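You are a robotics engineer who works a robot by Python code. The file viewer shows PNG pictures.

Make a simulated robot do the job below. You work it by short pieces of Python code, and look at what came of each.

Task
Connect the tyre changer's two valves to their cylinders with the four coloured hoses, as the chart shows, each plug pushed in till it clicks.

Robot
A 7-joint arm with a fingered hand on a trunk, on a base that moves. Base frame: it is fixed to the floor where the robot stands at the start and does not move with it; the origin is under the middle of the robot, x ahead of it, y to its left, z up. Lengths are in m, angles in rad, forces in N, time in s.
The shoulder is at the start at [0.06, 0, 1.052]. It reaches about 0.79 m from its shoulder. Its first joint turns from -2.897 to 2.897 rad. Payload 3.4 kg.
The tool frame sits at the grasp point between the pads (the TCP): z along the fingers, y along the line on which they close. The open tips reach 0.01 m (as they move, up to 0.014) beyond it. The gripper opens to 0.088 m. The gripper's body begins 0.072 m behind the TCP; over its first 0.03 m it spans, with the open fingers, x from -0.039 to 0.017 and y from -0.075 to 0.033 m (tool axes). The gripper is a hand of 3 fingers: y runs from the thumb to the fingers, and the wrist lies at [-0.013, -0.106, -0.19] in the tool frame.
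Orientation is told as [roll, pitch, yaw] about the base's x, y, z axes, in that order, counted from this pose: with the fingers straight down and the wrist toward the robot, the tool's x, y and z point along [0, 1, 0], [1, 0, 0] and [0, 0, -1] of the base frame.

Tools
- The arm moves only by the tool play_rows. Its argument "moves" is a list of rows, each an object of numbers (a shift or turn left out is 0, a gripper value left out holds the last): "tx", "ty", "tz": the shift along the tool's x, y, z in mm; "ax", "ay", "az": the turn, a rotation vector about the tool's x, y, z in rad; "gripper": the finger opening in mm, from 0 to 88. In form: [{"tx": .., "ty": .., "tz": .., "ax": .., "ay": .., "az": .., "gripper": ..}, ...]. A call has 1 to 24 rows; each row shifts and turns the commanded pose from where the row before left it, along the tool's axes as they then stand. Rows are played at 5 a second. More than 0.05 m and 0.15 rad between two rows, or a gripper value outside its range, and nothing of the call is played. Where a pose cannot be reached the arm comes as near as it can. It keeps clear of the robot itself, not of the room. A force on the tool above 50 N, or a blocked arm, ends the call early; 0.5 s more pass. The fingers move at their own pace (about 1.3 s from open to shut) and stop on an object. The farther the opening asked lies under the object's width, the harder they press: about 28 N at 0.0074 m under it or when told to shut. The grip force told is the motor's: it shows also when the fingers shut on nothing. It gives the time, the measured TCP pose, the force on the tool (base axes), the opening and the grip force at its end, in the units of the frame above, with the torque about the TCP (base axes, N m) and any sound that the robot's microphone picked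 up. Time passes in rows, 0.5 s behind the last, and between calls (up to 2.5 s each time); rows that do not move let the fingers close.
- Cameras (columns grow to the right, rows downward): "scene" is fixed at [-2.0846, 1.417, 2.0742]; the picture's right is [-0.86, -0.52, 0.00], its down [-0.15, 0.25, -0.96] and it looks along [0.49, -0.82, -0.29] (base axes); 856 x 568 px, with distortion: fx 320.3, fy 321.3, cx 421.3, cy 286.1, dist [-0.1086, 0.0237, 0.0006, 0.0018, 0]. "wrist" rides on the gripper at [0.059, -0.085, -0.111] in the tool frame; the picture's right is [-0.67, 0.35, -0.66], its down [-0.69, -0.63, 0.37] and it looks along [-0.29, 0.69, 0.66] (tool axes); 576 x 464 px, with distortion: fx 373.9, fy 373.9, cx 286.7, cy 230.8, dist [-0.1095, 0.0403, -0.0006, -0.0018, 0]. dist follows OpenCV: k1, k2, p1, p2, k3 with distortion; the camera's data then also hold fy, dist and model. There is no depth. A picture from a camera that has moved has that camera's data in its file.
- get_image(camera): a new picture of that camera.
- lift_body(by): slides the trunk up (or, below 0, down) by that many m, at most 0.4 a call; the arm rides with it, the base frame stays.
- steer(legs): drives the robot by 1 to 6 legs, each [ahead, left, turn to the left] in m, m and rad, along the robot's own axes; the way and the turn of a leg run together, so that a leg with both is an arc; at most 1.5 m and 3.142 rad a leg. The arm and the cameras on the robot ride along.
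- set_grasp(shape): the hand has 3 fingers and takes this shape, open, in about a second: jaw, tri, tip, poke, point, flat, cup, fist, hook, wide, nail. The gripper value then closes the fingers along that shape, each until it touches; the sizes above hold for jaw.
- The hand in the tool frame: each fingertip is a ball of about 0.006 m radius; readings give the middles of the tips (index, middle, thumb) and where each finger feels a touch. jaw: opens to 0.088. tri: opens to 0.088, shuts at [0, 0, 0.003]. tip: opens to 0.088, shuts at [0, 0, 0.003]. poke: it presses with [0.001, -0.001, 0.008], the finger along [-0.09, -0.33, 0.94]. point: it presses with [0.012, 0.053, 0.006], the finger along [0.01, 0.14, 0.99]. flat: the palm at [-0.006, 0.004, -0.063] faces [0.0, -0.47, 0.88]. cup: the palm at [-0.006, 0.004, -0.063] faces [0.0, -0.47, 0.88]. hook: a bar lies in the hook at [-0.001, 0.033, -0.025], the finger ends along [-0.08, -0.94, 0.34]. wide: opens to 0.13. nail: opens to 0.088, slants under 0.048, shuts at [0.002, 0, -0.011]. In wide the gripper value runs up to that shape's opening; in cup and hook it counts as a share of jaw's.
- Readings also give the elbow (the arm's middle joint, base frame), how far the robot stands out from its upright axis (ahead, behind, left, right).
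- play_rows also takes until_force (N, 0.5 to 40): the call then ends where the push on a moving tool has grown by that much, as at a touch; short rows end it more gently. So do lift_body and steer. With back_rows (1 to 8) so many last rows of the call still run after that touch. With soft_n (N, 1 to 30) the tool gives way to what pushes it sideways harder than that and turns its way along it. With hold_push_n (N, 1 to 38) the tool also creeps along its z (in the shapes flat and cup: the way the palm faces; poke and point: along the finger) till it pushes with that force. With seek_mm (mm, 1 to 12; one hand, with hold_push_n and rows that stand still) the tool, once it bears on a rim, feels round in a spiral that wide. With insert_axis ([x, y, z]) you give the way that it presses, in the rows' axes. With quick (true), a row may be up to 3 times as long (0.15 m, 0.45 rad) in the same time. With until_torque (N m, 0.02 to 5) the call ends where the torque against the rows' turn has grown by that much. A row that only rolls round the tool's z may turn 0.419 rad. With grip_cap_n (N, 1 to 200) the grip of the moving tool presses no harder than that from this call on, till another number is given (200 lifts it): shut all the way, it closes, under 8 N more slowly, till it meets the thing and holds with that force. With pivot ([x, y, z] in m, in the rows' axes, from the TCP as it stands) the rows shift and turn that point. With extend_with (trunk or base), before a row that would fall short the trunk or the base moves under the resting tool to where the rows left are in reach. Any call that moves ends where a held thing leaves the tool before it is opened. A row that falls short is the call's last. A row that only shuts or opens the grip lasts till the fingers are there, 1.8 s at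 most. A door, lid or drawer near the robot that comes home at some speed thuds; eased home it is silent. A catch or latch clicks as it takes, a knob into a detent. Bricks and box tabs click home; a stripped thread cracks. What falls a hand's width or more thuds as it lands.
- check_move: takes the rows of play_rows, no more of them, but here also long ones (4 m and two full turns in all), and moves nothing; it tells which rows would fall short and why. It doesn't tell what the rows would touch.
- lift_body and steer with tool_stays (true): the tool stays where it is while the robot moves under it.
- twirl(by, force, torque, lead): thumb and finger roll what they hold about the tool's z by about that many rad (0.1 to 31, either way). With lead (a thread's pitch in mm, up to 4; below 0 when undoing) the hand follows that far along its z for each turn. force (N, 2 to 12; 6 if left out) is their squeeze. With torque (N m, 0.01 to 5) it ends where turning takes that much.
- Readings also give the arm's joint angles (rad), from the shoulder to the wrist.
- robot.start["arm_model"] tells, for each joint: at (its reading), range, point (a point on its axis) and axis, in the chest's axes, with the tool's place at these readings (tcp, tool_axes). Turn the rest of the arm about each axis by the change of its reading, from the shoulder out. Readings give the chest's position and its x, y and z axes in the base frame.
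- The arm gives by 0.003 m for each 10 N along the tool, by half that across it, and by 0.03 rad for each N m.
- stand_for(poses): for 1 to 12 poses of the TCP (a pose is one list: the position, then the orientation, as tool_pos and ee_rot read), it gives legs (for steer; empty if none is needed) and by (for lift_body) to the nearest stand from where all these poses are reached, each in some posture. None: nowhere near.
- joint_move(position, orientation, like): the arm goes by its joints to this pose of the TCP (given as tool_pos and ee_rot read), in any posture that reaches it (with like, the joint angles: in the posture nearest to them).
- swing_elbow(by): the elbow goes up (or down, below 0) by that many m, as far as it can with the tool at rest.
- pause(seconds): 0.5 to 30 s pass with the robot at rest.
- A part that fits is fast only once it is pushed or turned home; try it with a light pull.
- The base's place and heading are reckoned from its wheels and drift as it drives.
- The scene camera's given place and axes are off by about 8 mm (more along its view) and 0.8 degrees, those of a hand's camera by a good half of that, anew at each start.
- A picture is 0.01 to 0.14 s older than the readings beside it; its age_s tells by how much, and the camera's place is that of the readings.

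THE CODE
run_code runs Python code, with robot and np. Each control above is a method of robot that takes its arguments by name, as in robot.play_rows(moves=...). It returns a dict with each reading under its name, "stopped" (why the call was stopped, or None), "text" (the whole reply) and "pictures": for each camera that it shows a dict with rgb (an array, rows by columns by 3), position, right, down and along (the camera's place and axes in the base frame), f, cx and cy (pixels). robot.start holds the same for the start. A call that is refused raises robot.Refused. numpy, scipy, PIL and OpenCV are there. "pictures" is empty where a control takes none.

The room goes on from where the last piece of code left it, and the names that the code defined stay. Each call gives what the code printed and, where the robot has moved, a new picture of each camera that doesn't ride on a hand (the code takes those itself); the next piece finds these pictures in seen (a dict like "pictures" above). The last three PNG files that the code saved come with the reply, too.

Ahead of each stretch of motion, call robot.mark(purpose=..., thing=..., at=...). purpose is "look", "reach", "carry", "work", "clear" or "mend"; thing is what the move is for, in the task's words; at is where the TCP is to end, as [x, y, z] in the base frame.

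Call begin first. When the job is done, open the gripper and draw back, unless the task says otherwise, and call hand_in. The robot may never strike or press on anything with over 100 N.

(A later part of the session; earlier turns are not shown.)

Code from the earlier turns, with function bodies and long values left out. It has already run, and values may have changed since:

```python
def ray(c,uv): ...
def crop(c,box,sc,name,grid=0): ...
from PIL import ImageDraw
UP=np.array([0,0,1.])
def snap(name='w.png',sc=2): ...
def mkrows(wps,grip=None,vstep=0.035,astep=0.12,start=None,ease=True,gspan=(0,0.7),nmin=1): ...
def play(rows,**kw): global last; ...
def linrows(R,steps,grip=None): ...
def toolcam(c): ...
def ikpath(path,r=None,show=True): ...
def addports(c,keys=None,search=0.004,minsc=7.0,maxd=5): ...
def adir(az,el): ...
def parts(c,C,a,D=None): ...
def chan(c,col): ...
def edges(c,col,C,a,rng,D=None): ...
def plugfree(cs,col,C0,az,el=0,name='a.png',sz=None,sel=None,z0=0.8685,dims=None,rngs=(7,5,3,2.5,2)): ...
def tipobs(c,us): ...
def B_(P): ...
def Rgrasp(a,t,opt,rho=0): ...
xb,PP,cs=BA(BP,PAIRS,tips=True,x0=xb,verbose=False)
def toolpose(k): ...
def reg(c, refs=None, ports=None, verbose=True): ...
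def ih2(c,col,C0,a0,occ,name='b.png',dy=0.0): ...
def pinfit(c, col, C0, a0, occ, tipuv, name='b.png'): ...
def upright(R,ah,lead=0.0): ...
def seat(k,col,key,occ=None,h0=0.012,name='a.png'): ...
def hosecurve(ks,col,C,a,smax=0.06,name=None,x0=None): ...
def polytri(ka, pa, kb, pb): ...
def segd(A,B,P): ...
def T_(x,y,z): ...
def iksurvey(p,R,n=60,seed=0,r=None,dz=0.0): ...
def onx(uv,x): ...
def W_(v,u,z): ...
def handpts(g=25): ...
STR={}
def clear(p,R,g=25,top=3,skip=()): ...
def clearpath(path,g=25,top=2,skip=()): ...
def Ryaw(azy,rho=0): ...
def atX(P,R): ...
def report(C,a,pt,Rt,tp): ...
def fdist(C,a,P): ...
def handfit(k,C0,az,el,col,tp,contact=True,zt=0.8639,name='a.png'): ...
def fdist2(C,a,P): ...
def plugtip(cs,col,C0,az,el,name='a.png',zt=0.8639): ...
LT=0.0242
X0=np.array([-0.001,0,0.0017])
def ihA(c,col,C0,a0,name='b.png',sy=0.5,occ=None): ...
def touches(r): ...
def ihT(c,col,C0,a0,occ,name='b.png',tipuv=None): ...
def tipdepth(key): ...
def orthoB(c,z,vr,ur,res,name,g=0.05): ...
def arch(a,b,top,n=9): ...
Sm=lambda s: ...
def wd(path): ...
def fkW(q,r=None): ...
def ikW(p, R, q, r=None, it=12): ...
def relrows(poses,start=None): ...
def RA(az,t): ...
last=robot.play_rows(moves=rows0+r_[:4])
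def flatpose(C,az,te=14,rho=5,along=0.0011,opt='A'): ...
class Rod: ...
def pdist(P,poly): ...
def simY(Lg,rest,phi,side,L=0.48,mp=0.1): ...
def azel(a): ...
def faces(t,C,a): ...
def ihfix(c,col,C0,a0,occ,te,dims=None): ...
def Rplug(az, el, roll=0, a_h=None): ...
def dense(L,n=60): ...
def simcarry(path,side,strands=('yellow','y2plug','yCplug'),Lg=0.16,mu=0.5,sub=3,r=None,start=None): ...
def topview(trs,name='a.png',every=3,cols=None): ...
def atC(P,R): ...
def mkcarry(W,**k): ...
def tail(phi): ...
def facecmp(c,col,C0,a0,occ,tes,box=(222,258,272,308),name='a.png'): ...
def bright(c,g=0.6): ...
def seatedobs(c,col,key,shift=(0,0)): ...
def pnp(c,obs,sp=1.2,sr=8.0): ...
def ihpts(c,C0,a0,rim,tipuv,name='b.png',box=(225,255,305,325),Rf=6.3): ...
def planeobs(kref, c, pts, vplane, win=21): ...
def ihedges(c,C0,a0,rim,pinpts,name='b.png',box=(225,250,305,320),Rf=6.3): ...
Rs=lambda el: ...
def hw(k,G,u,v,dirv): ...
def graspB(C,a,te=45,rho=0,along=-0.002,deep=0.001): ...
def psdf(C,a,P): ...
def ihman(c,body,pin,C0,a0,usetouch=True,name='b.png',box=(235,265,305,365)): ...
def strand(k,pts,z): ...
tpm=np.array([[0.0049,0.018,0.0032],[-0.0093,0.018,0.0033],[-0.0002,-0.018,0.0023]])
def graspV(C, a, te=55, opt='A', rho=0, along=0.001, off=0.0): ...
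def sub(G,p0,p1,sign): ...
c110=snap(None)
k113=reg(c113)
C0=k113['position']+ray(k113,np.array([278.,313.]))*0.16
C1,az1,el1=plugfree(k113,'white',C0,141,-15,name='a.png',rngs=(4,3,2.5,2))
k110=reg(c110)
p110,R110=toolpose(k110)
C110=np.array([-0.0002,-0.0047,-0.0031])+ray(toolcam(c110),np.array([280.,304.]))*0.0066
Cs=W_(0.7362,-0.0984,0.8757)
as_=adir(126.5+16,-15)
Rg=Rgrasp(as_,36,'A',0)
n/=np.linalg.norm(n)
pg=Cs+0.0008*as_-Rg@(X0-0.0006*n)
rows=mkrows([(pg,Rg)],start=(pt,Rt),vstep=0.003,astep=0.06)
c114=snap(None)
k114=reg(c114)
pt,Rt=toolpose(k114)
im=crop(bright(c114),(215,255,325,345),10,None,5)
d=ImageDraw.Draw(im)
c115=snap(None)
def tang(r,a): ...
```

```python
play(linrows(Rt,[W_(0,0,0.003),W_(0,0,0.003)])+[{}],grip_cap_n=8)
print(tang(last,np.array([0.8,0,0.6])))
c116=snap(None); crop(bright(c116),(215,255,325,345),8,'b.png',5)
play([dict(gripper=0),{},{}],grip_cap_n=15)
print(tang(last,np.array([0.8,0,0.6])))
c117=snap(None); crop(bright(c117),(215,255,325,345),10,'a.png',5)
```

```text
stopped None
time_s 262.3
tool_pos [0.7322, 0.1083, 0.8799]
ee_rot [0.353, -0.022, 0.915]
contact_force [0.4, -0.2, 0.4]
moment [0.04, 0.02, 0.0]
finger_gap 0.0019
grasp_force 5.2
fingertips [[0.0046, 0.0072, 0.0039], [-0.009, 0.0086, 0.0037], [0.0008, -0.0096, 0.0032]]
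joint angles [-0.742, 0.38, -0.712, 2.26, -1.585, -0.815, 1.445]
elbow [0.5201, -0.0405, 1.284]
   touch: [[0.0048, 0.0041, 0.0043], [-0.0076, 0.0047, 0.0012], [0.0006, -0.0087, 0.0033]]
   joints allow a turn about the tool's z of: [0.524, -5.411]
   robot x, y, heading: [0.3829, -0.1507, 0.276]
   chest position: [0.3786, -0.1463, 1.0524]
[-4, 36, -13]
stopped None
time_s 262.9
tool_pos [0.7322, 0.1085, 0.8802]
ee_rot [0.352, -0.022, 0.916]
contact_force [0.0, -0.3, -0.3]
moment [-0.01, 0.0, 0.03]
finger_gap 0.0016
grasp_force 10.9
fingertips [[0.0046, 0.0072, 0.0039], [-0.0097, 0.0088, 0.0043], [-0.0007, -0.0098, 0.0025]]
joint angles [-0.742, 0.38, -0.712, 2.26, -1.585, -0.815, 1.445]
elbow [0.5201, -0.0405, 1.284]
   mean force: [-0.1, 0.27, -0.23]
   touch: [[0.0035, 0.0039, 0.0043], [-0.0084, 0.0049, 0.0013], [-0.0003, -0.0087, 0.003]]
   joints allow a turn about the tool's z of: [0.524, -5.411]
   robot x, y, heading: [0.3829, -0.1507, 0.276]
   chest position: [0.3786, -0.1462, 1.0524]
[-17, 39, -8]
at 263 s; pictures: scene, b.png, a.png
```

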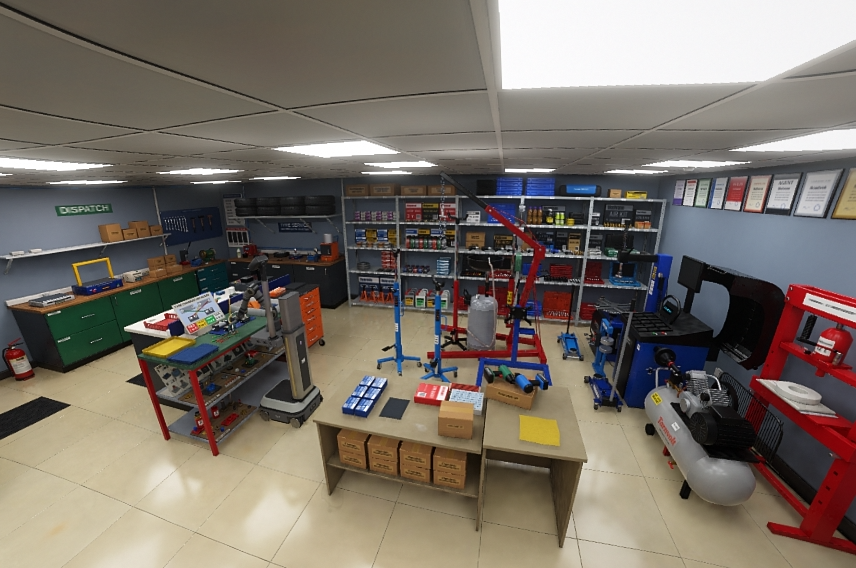

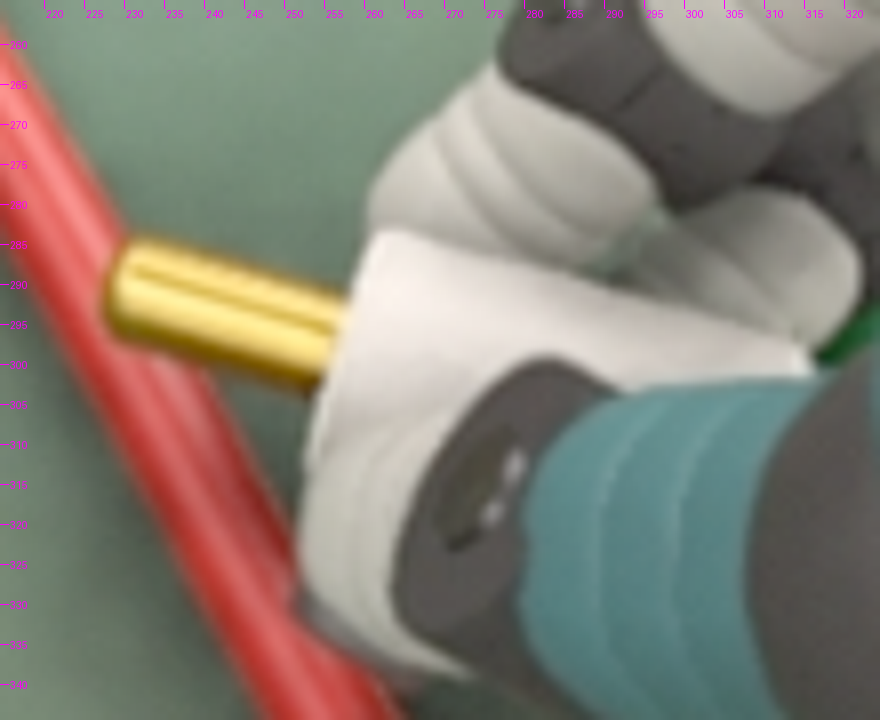

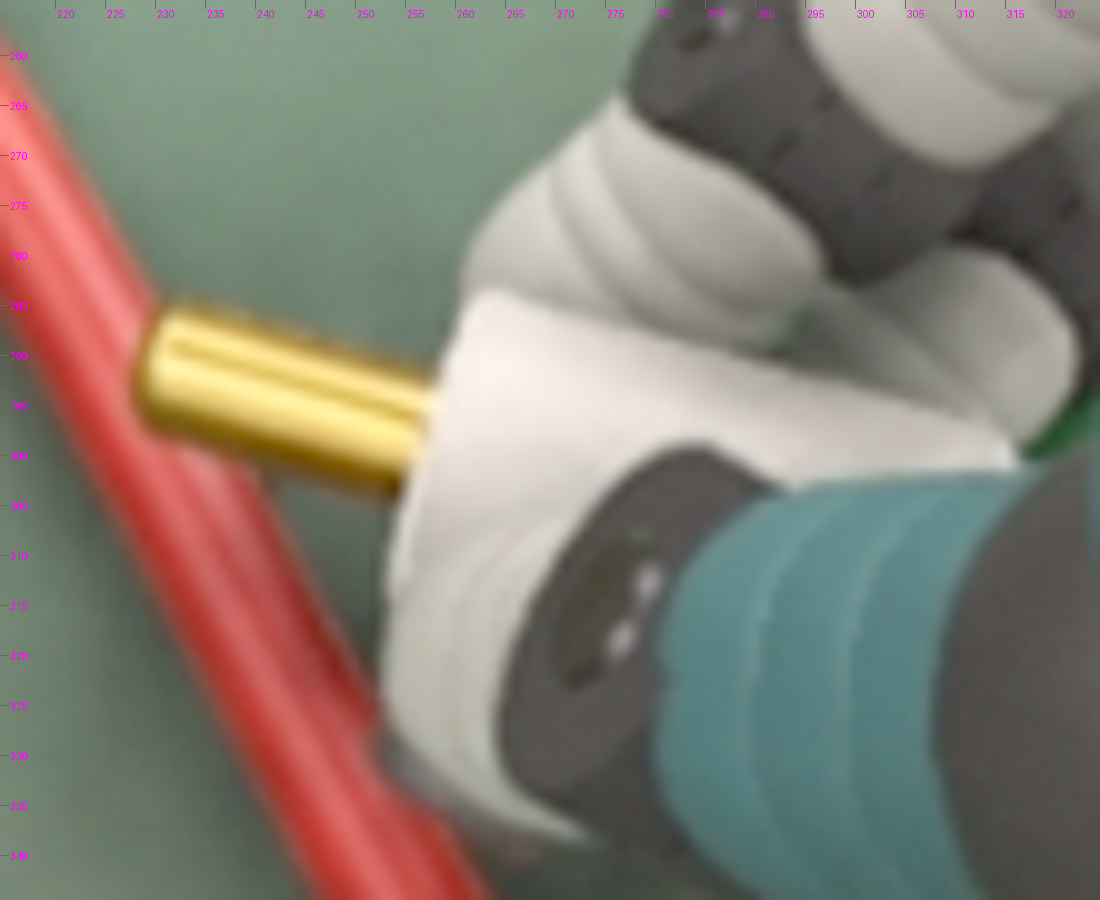

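```python
body=np.array([(263,283.5),(261,285.5),(259.3,290.5),(255,304),(253,311),(253,315),(272,285.4),(280,287.4),(294,291.2),(302,293.5),(311,296.3),(315,299.5)])
pin=np.array([(233,284.8),(243,287.2),(255,291),(229.3,287.5),(227.7,292.5),(230,297.3),(240,300.3),(251,303.2)])
for ut in (False,True):
    C_,a_=ihman(c117,body,pin,np.array([-0.002,-0.002,0.0]),np.array([0.8,0,0.6]),ut,box=(215,255,325,345))
    report(C_,a_,np.zeros(3),np.eye(3),np.array(last['fingertips']))
crop(c117,(0,0,576,464),2,'a.png',50)
```

```text
C [-2.4 -2.4 -1.9] a [ 0.797 -0.11   0.594] te 36.7 tip [16.9 -5.1 12.5] res [0.7 0.9 0. ] rms 0.75 sd [0.4 0.8 1.  0.9 1.1]
 tool C [-2.4 -2.4 -1.9] a [ 0.797 -0.11   0.594] t_eff 36.7
   index along 7.9 dist 10.6 deep 0.5
   middle along -3.4 dist 14.4 deep 9.3
   thumb along 4.8 dist 7.3 deep 2.5
C [-2.9 -1.3 -0.4] a [ 0.804 -0.13   0.58 ] te 35.8 tip [16.5 -4.4 13.6] res [-0.5  1.1  0.6] rms 0.77 sd [0.2 0.3 0.4 0.8 1. ]
 tool C [-2.9 -1.3 -0.4] a [ 0.804 -0.13   0.58 ] t_eff 35.8
   index along 7.5 dist 9.6 deep -0.9
   middle along -4.0 dist 12.4 deep 7.7
   thumb along 4.6 dist 8.1 deep 1.0
at 263 s; pictures: b.png, a.png
```

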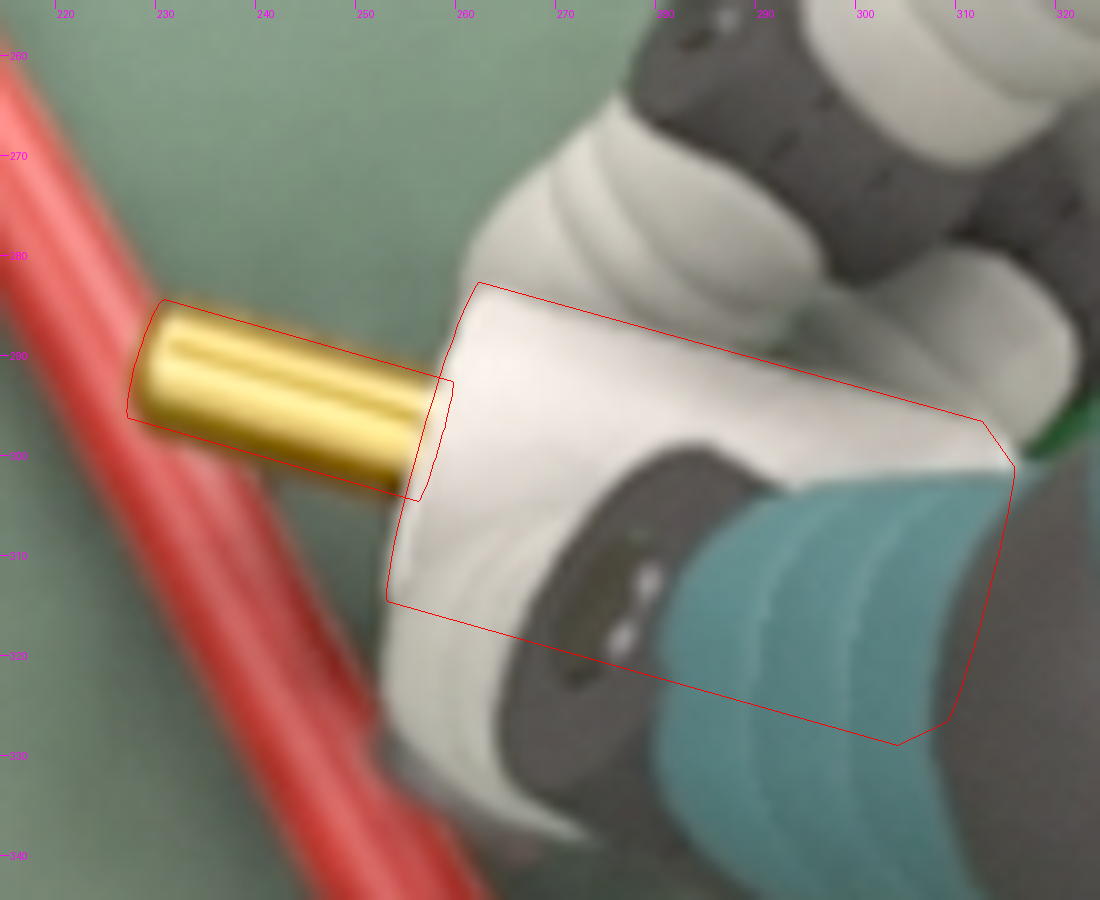

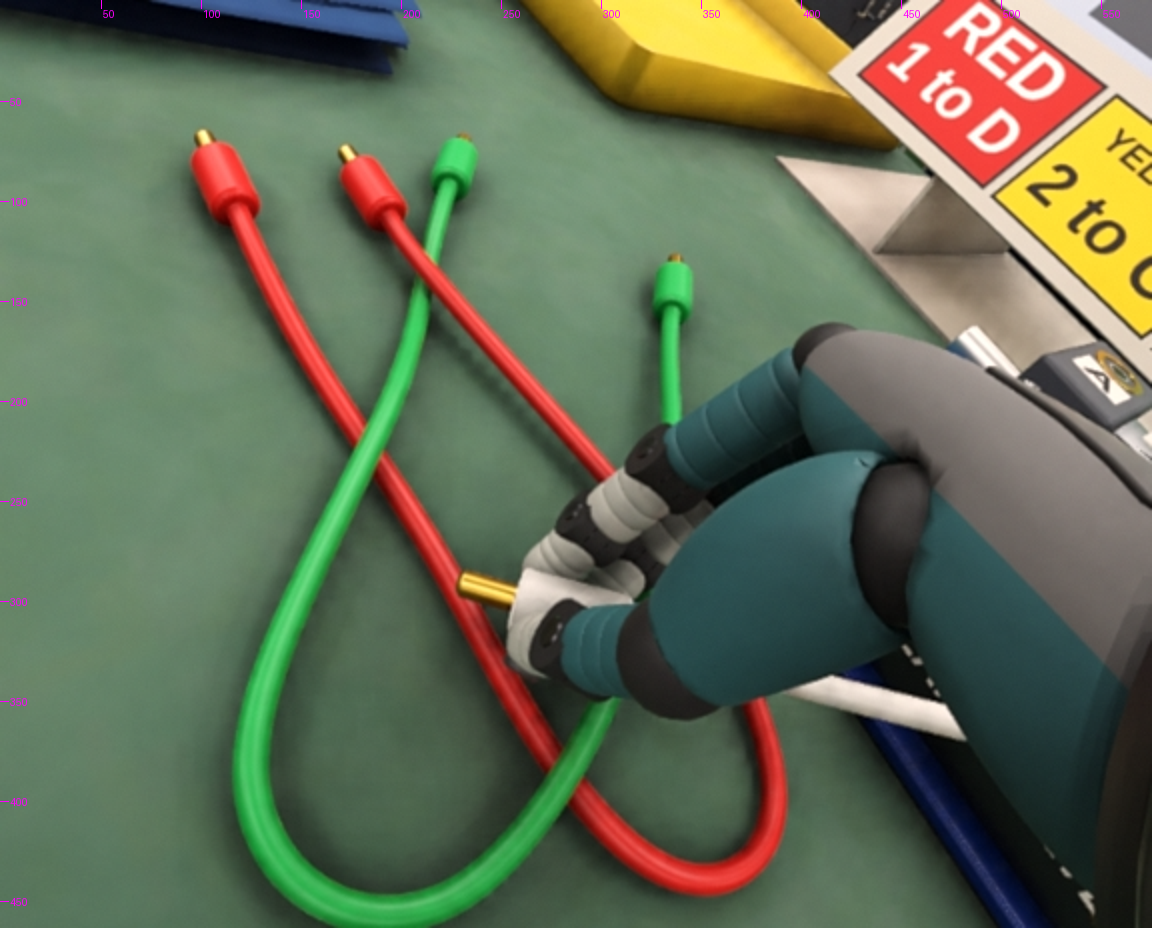

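```python
Ch,ah=np.array([-0.003,-0.0012,-0.0002]),a_
k117=reg(c117); pt,Rt=toolpose(k117); print(B_(pt+Rt@Ch),azel(Rt@ah))
bB=B_(PP['B']); STR.pop('gfar'); STR.pop('redU')
W=[(0.738,-0.105,0.915,135,-21),(0.765,-0.165,0.975,138,-42),(0.815,-0.25,0.99,152,-68),(0.875,-0.27,0.985,170,-86),(0.93,-0.255,0.975,177,-90),(bB[0],bB[1],bB[2]+LT+0.013,177,-90)]
rows,path=mkcarry(W,vstep=0.02,astep=0.085); print(len(rows)); ikpath(path[::2]+path[-1:]); clearpath(path[::2]+path[-1:],8); wd(path)
print([B_(p+R@(Ch+LT*ah)).round(3).tolist() for p,R in path]); print(clear(path[-1][0]-UP*0.026,path[-1][1],8))
```

```text
reg [ 0.6  0.8  0.4  1.7  3.  -2.8] [204, 204, 214, 201] 0 tool [0.7335 0.1087 0.881 ] read [0.7322 0.1085 0.8802]
[ 0.7358 -0.1007  0.8801] (134, -15)
25
[-0.8   0.34 -0.76  2.26 -1.65 -0.78  1.51] 0.0 0.0 elbow [ 0.51 -0.04  1.29] wrist [ 0.73 -0.02  1.06]
[-1.01  0.2  -0.92  2.24 -1.94 -0.64  1.76] 0.0 0.0 elbow [ 0.48 -0.07  1.3 ] wrist [ 0.72 -0.01  1.11]
[-1.12  0.01 -1.    2.25 -2.29 -0.49  1.94] 0.0 0.0 elbow [ 0.47 -0.11  1.31] wrist [ 0.71 -0.02  1.14]
[-0.69 -0.08 -0.6   2.25 -2.51 -0.42  2.  ] 0.0 0.0 elbow [ 0.46 -0.13  1.31] wrist [ 0.71 -0.03  1.16]
[-0.43 -0.09 -0.42  2.27 -2.37 -0.38  1.68] 0.0 0.0 elbow [ 0.45 -0.14  1.31] wrist [ 0.71 -0.05  1.16]
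[-0.35 -0.09 -0.42  2.28 -2.13 -0.37  1.25] 0.0 0.0 elbow [ 0.45 -0.14  1.31] wrist [ 0.72 -0.08  1.16]
[-0.34 -0.05 -0.48  2.28 -1.83 -0.39  0.78] 0.0 0.0 elbow [ 0.46 -0.13  1.31] wrist [ 0.72 -0.09  1.15]
[-0.32  0.03 -0.53  2.26 -1.56 -0.5   0.37] 0.0 0.0 elbow [ 0.48 -0.12  1.31] wrist [ 0.73 -0.11  1.14]
[-0.28  0.14 -0.56  2.21 -1.41 -0.68  0.1 ] 0.0 0.0 elbow [ 0.5  -0.11  1.31] wrist [ 0.75 -0.12  1.12]
[-0.23  0.28 -0.57  2.12 -1.33 -0.87 -0.09] 0.0 0.0 elbow [ 0.53 -0.1   1.29] wrist [ 0.77 -0.14  1.1 ]
[-0.18  0.44 -0.53  1.96 -1.3  -0.98 -0.11] 0.0 0.0 elbow [ 0.57 -0.08  1.28] wrist [ 0.81 -0.13  1.09]
[-0.16  0.56 -0.48  1.82 -1.27 -0.99 -0.11] 0.0 0.0 elbow [ 0.59 -0.07  1.26] wrist [ 0.84 -0.12  1.08]
[-0.17  0.61 -0.44  1.75 -1.24 -0.95 -0.11] 0.0 0.0 elbow [ 0.6  -0.07  1.25] wrist [ 0.85 -0.09  1.07]
[-0.16  0.61 -0.43  1.75 -1.24 -0.94 -0.11] 0.0 0.0 elbow [ 0.6  -0.07  1.25] wrist [ 0.85 -0.09  1.07]
[ 0.7352 -0.098   0.8901] [(np.float64(16.4), 'table', 'middle'), (np.float64(45.2), 'plate', 'middle')]
[ 0.7384 -0.1043  0.9228] [(np.float64(49.7), 'table', 'middle'), (np.float64(55.1), 'V12', 'middle')]
[ 0.7487 -0.1283  0.9536] [(np.float64(64.9), 'V12', 'middle'), (np.float64(82.4), 'table', 'middle')]
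[ 0.7627 -0.1592  0.9736] [(np.float64(72.6), 'V12', 'middle'), (np.float64(74.9), 'yellow', 'middle')]
[ 0.776  -0.1891  0.9807] [(np.float64(52.4), 'yellow', 'middle'), (np.float64(71.9), 'y2plug', 'middle')]
[ 0.7904 -0.221   0.9858] [(np.float64(33.8), 'yellow', 'middle'), (np.float64(68.9), 'y2plug', 'middle')]
[ 0.8078 -0.244   0.9882] [(np.float64(23.4), 'yellow', 'middle'), (np.float64(66.9), 'y2plug', 'index')]
[ 0.8283 -0.2531  0.9879] [(np.float64(14.6), 'yellow', 'middle'), (np.float64(62.3), 'y2plug', 'index')]
[ 0.849  -0.2605  0.9859] [(np.float64(12.2), 'yellow', 'index'), (np.float64(60.2), 'y2plug', 'index')]
[ 0.8725 -0.2677  0.9829] [(np.float64(15.1), 'yellow', 'index'), (np.float64(59.9), 'y2plug', 'index')]
[ 0.908  -0.2626  0.9772] [(np.float64(14.1), 'yellow', 'indexP'), (np.float64(41.3), 'cylAB', 'index')]
[ 0.9411 -0.2448  0.9687] [(np.float64(8.6), 'yellow', 'palm'), (np.float64(32.0), 'cylAB', 'index')]
[ 0.9582 -0.2276  0.9613] [(np.float64(10.1), 'yellow', 'palm'), (np.float64(24.7), 'cylAB', 'index')]
[ 0.9582 -0.2276  0.9613] [(np.float64(10.1), 'yellow', 'palm'), (np.float64(24.7), 'cylAB', 'index')]
wrist-shoulder [0.309, 0.312, 0.313, 0.311, 0.311, 0.312, 0.311, 0.308, 0.306, 0.304, 0.303, 0.303, 0.304, 0.306, 0.31, 0.315, 0.322, 0.33, 0.341, 0.358, 0.377, 0.395, 0.407, 0.415, 0.419]
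[[0.72, -0.084, 0.882], [0.721, -0.087, 0.898], [0.723, -0.092, 0.913], [0.728, -0.102, 0.927], [0.735, -0.117, 0.941], [0.742, -0.134, 0.952], [0.75, -0.15, 0.958], [0.757, -0.165, 0.961], [0.765, -0.182, 0.963], [0.772, -0.2, 0.965], [0.781, -0.216, 0.967], [0.79, -0.231, 0.967], [0.8, -0.242, 0.968], [0.812, -0.248, 0.967], [0.823, -0.252, 0.967], [0.834, -0.257, 0.966], [0.846, -0.261, 0.964], [0.858, -0.265, 0.963], [0.872, -0.269, 0.961], [0.888, -0.27, 0.959], [0.909, -0.264, 0.955], [0.928, -0.256, 0.951], [0.942, -0.247, 0.947], [0.954, -0.236, 0.942], [0.96, -0.229, 0.94]]
[(np.float64(-1.3), 'cylAB', 'index'), (np.float64(12.7), 'yellow', 'palm'), (np.float64(20.4), 'V34', 'cam')]
at 263 s; pictures: none, as the robot has not moved
```

```python
W=[(0.738,-0.105,0.915,135,-21),(0.77,-0.17,0.97,138,-42),(0.822,-0.262,0.985,155,-70)]
rows,path=mkcarry(W,vstep=0.02,astep=0.085); print(len(rows)); clearpath(path[-4:],8)
ck=robot.check_move(moves=rows)['text']; print(ck)
robot.mark(purpose='carry',thing="white hose's second plug to port B",at=[float(x) for x in PP['B']+UP*0.035])
if ck.startswith('every'): play(rows)
print(tang(last,ah))
c118=snap('w118.png'); crop(bright(c118),(215,255,325,345),10,'a.png',5); crop(robot.get_image(camera='scene')['pictures']['scene'],(200,275,285,350),12,'c.png',10)
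```

```text
15
[ 0.8033 -0.2298  0.9816] [(np.float64(22.8), 'yellow', 'middle'), (np.float64(60.0), 'y2plug', 'index')]
[ 0.8108 -0.2428  0.9827] [(np.float64(20.5), 'yellow', 'middle'), (np.float64(60.9), 'y2plug', 'index')]
[ 0.8173 -0.2538  0.9832] [(np.float64(21.8), 'yellow', 'middle'), (np.float64(63.2), 'y2plug', 'index')]
[ 0.8207 -0.2596  0.9833] [(np.float64(23.8), 'yellow', 'middle'), (np.float64(64.5), 'y2plug', 'index')]
every row is in reach
fingertips at the last pose, as now bent (base frame): [[0.86, -0.015, 0.977], [0.871, -0.018, 0.985], [0.859, -0.032, 0.98]]
stopped None
time_s 266.4
tool_pos [0.8604, -0.0249, 0.9818]
ee_rot [-0.6, -0.091, 1.282]
contact_force [-0.4, -0.2, 0.7]
moment [0.01, 0.05, 0.02]
finger_gap 0.0016
grasp_force 11.0
fingertips [[0.0036, 0.0066, 0.0042], [-0.0097, 0.0088, 0.0043], [-0.0007, -0.0098, 0.0025]]
joint angles [-1.103, 0.082, -1.344, 2.262, -1.59, -0.557, 0.457]
elbow [0.4759, -0.1078, 1.3137]
   touch: [[0.0041, 0.0047, 0.0031], [-0.0084, 0.0052, 0.0017], [-0.0008, -0.0079, 0.0035]]
   joints allow a turn about the tool's z of: [0.175, -5.061]
   robot x, y, heading: [0.3829, -0.1507, 0.276]
   chest position: [0.3786, -0.1464, 1.0526]
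[32, 39, -25]
at 267 s; pictures: scene, w118.png, a.png, c.png
```

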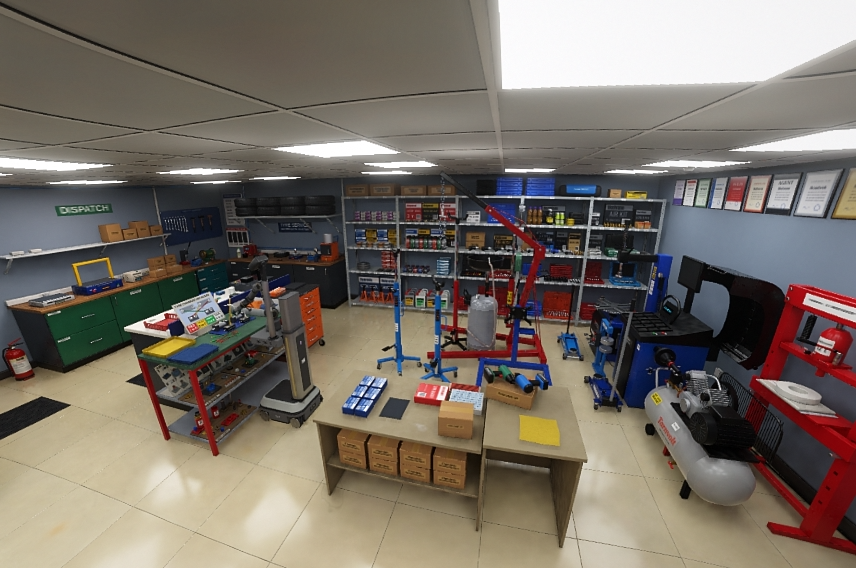

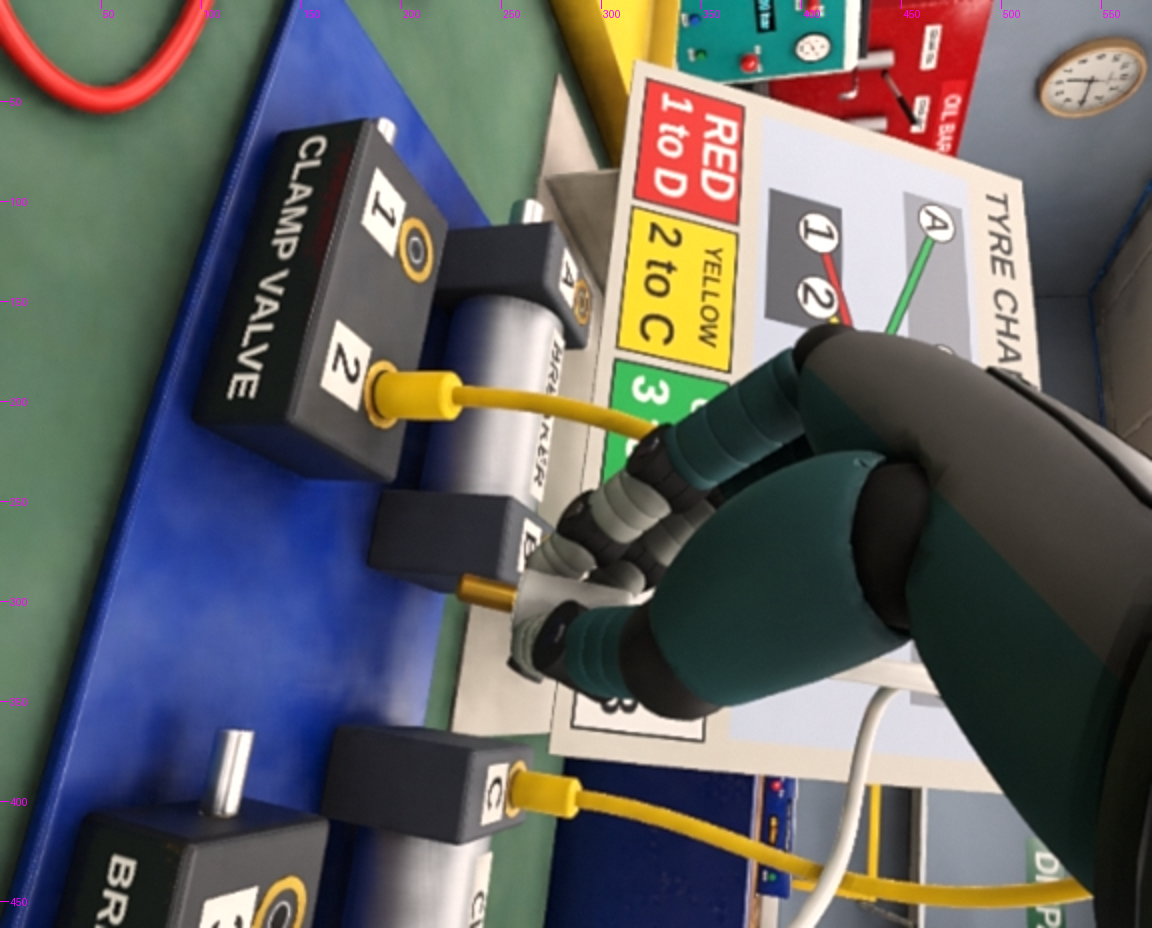

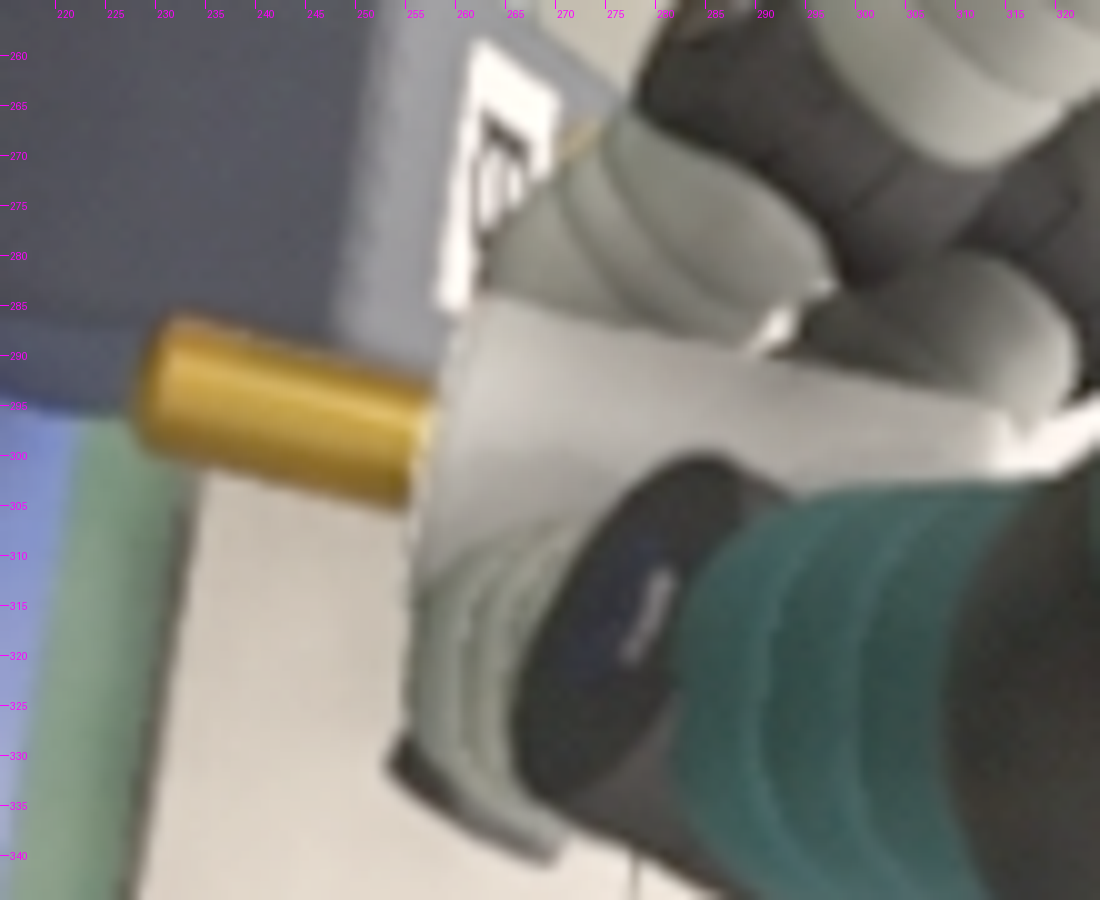

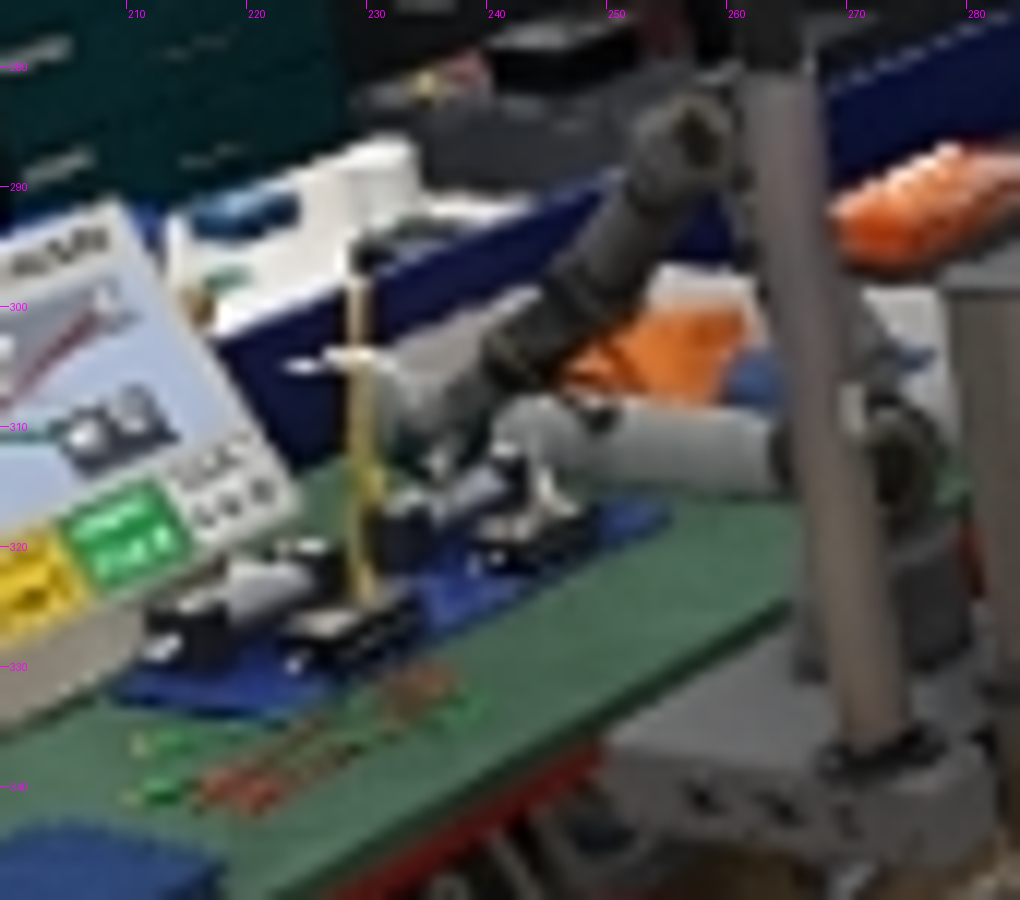

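```python
body=np.array([(262.5,283.8),(260.8,286),(259.5,290.5),(256,304),(255,311),(272,285.8),(280,287.3),(294,290.6),(302,292.4),(311,294.4)])
pin=np.array([(233,286),(243,288.3),(255,291.7),(229.3,288.7),(227.7,294),(230,299.7),(240,302.7),(251,305.2)])
Ch,ah=ihman(c118,body,pin,Ch,ah,True,box=(215,255,325,345)); report(Ch,ah,np.zeros(3),np.eye(3),np.array(last['fingertips']))
addports(c118,['p1','A'],maxd=12); k118=reg(c118); pt,Rt=toolpose(k118); print(B_(pt+Rt@Ch),azel(Rt@ah))
W=[(0.875,-0.275,0.985,171,-86),(0.93,-0.258,0.975,178,-90),(bB[0],bB[1],bB[2]+LT+0.013,178,-90)]
rows,path=mkcarry(W,vstep=0.014,astep=0.07); print(len(rows)); ikpath(path[::3]+path[-1:]); clearpath(path[::2]+path[-1:],8)
ck=robot.check_move(moves=rows)['text']; print(ck)
```

```text
C [-3.2 -0.7 -0.1] a [ 0.799 -0.19   0.57 ] te 35.5 tip [16.2 -5.3 13.7] res [0.7 0.5 0. ] rms 1.34 sd [0.2 0.3 0.5 0.8 1.2]
 tool C [-3.2 -0.7 -0.1] a [ 0.799 -0.19   0.57 ] t_eff 35.5
   index along 6.5 dist 8.7 deep -0.4
   middle along -4.5 dist 11.5 deep 7.2
   thumb along 5.2 dist 8.3 deep 0.7
p1 [207.7 124.6] [ 3.6 -2.1] 8.91 10.1 True
A [290.5 150.6] [ 2.2 -1.6] 8.6 8.1 True
reg [-0.6 -1.9 -0.9 -3.3  0.8 -0.5] [115, 92, 72] 2 tool [ 0.8603 -0.0254  0.9827] read [ 0.8604 -0.0249  0.9818]
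[ 0.8217 -0.2636  0.9845] (-195, -69)
15
[-1.    0.11 -1.27  2.26 -1.54 -0.6   0.39] 0.0 0.0 elbow [ 0.48 -0.1   1.31] wrist [ 0.74 -0.12  1.13]
[-0.78  0.32 -1.14  2.21 -1.29 -0.9   0.12] 0.0 0.0 elbow [ 0.51 -0.06  1.3 ] wrist [ 0.75 -0.13  1.11]
[-0.55  0.47 -0.98  2.1  -1.17 -1.11 -0.05] 0.0 0.0 elbow [ 0.55 -0.05  1.28] wrist [ 0.78 -0.15  1.09]
[-0.4   0.6  -0.82  1.93 -1.14 -1.17 -0.07] 0.0 0.0 elbow [ 0.58 -0.05  1.26] wrist [ 0.82 -0.14  1.08]
[-0.35  0.67 -0.72  1.81 -1.1  -1.12 -0.07] 0.0 0.0 elbow [ 0.6  -0.04  1.24] wrist [ 0.84 -0.11  1.06]
[-0.33  0.68 -0.65  1.77 -1.09 -1.07 -0.07] 0.0 0.0 elbow [ 0.6  -0.04  1.24] wrist [ 0.85 -0.1   1.06]
[ 0.8239 -0.2626  0.9827] [(np.float64(24.7), 'yellow', 'middle'), (np.float64(64.7), 'y2plug', 'index')]
[ 0.8405 -0.2668  0.9827] [(np.float64(20.9), 'yellow', 'index'), (np.float64(62.7), 'y2plug', 'index')]
[ 0.8595 -0.2708  0.9827] [(np.float64(18.6), 'yellow', 'index'), (np.float64(62.8), 'y2plug', 'index')]
[ 0.8797 -0.2737  0.9824] [(np.float64(21.9), 'yellow', 'indexP'), (np.float64(57.8), 'cylAB', 'index')]
[ 0.9051 -0.2679  0.9783] [(np.float64(19.3), 'yellow', 'indexP'), (np.float64(44.3), 'cylAB', 'index')]
[ 0.9288 -0.2564  0.9725] [(np.float64(14.0), 'yellow', 'palm'), (np.float64(36.5), 'cylAB', 'index')]
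[ 0.9474 -0.2409  0.9661] [(np.float64(11.7), 'yellow', 'palm'), (np.float64(30.1), 'cylAB', 'index')]
[ 0.9581 -0.2278  0.9612] [(np.float64(11.0), 'yellow', 'palm'), (np.float64(25.0), 'cylAB', 'thumb')]
[ 0.9581 -0.2278  0.9612] [(np.float64(11.0), 'yellow', 'palm'), (np.float64(25.0), 'cylAB', 'thumb')]
every row is in reach
fingertips at the last pose, as now bent (base frame): [[0.983, 0.055, 0.957], [0.99, 0.056, 0.969], [0.987, 0.039, 0.958]]
at 267 s; pictures: scene, b.png
```

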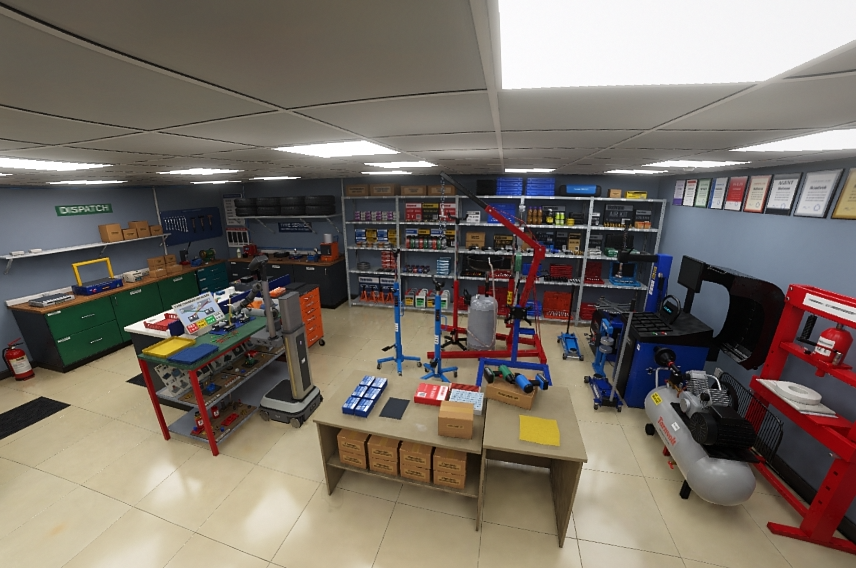

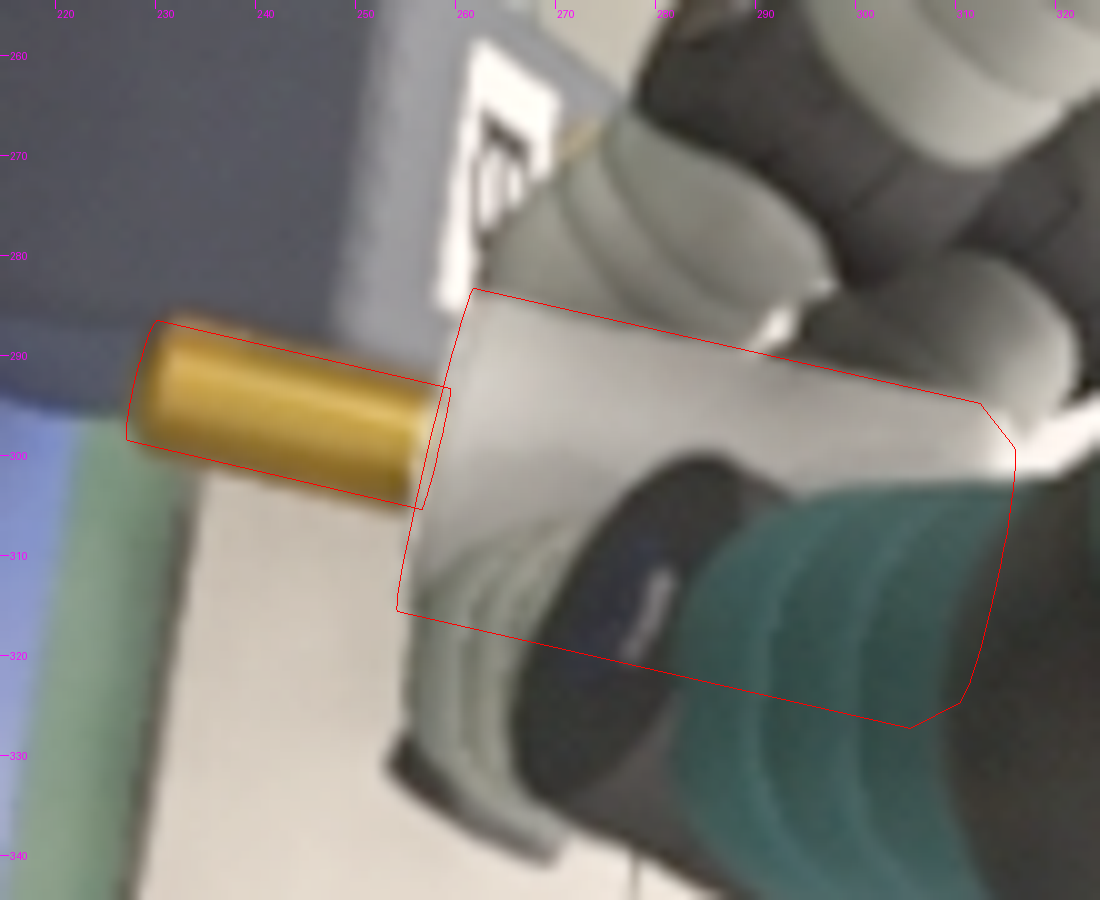

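```python
play(rows)
print(tang(last,ah))
c119=snap('w119.png'); crop(bright(c119),(175,245,325,345),8,'a.png',5); crop(robot.get_image(camera='scene')['pictures']['scene'],(200,275,285,350),12,'c.png',10)
```

```text
stopped None
time_s 270.3
tool_pos [0.9844, 0.0483, 0.9603]
ee_rot [-0.949, -0.193, 1.677]
contact_force [-0.7, -1.1, -1.3]
moment [0.02, 0.0, -0.03]
finger_gap 0.0011
grasp_force 10.2
fingertips [[0.0045, 0.0067, 0.0042], [-0.0092, 0.0077, 0.0028], [-0.0035, -0.0078, 0.0033]]
joint angles [-0.503, 0.798, -0.881, 1.772, -0.981, -1.183, 0.005]
elbow [0.599, -0.0054, 1.2188]
   touch: [[0.0033, 0.0046, 0.0039], [-0.0069, 0.0046, 0.001], [-0.0028, -0.0071, 0.0026]]
   joints allow a turn about the tool's z of: [6.283, -5.236]
   robot x, y, heading: [0.3829, -0.1507, 0.276]
   chest position: [0.3789, -0.1473, 1.0534]
[-12, 42, 54]
at 270 s; pictures: scene, w119.png, a.png, c.png
```

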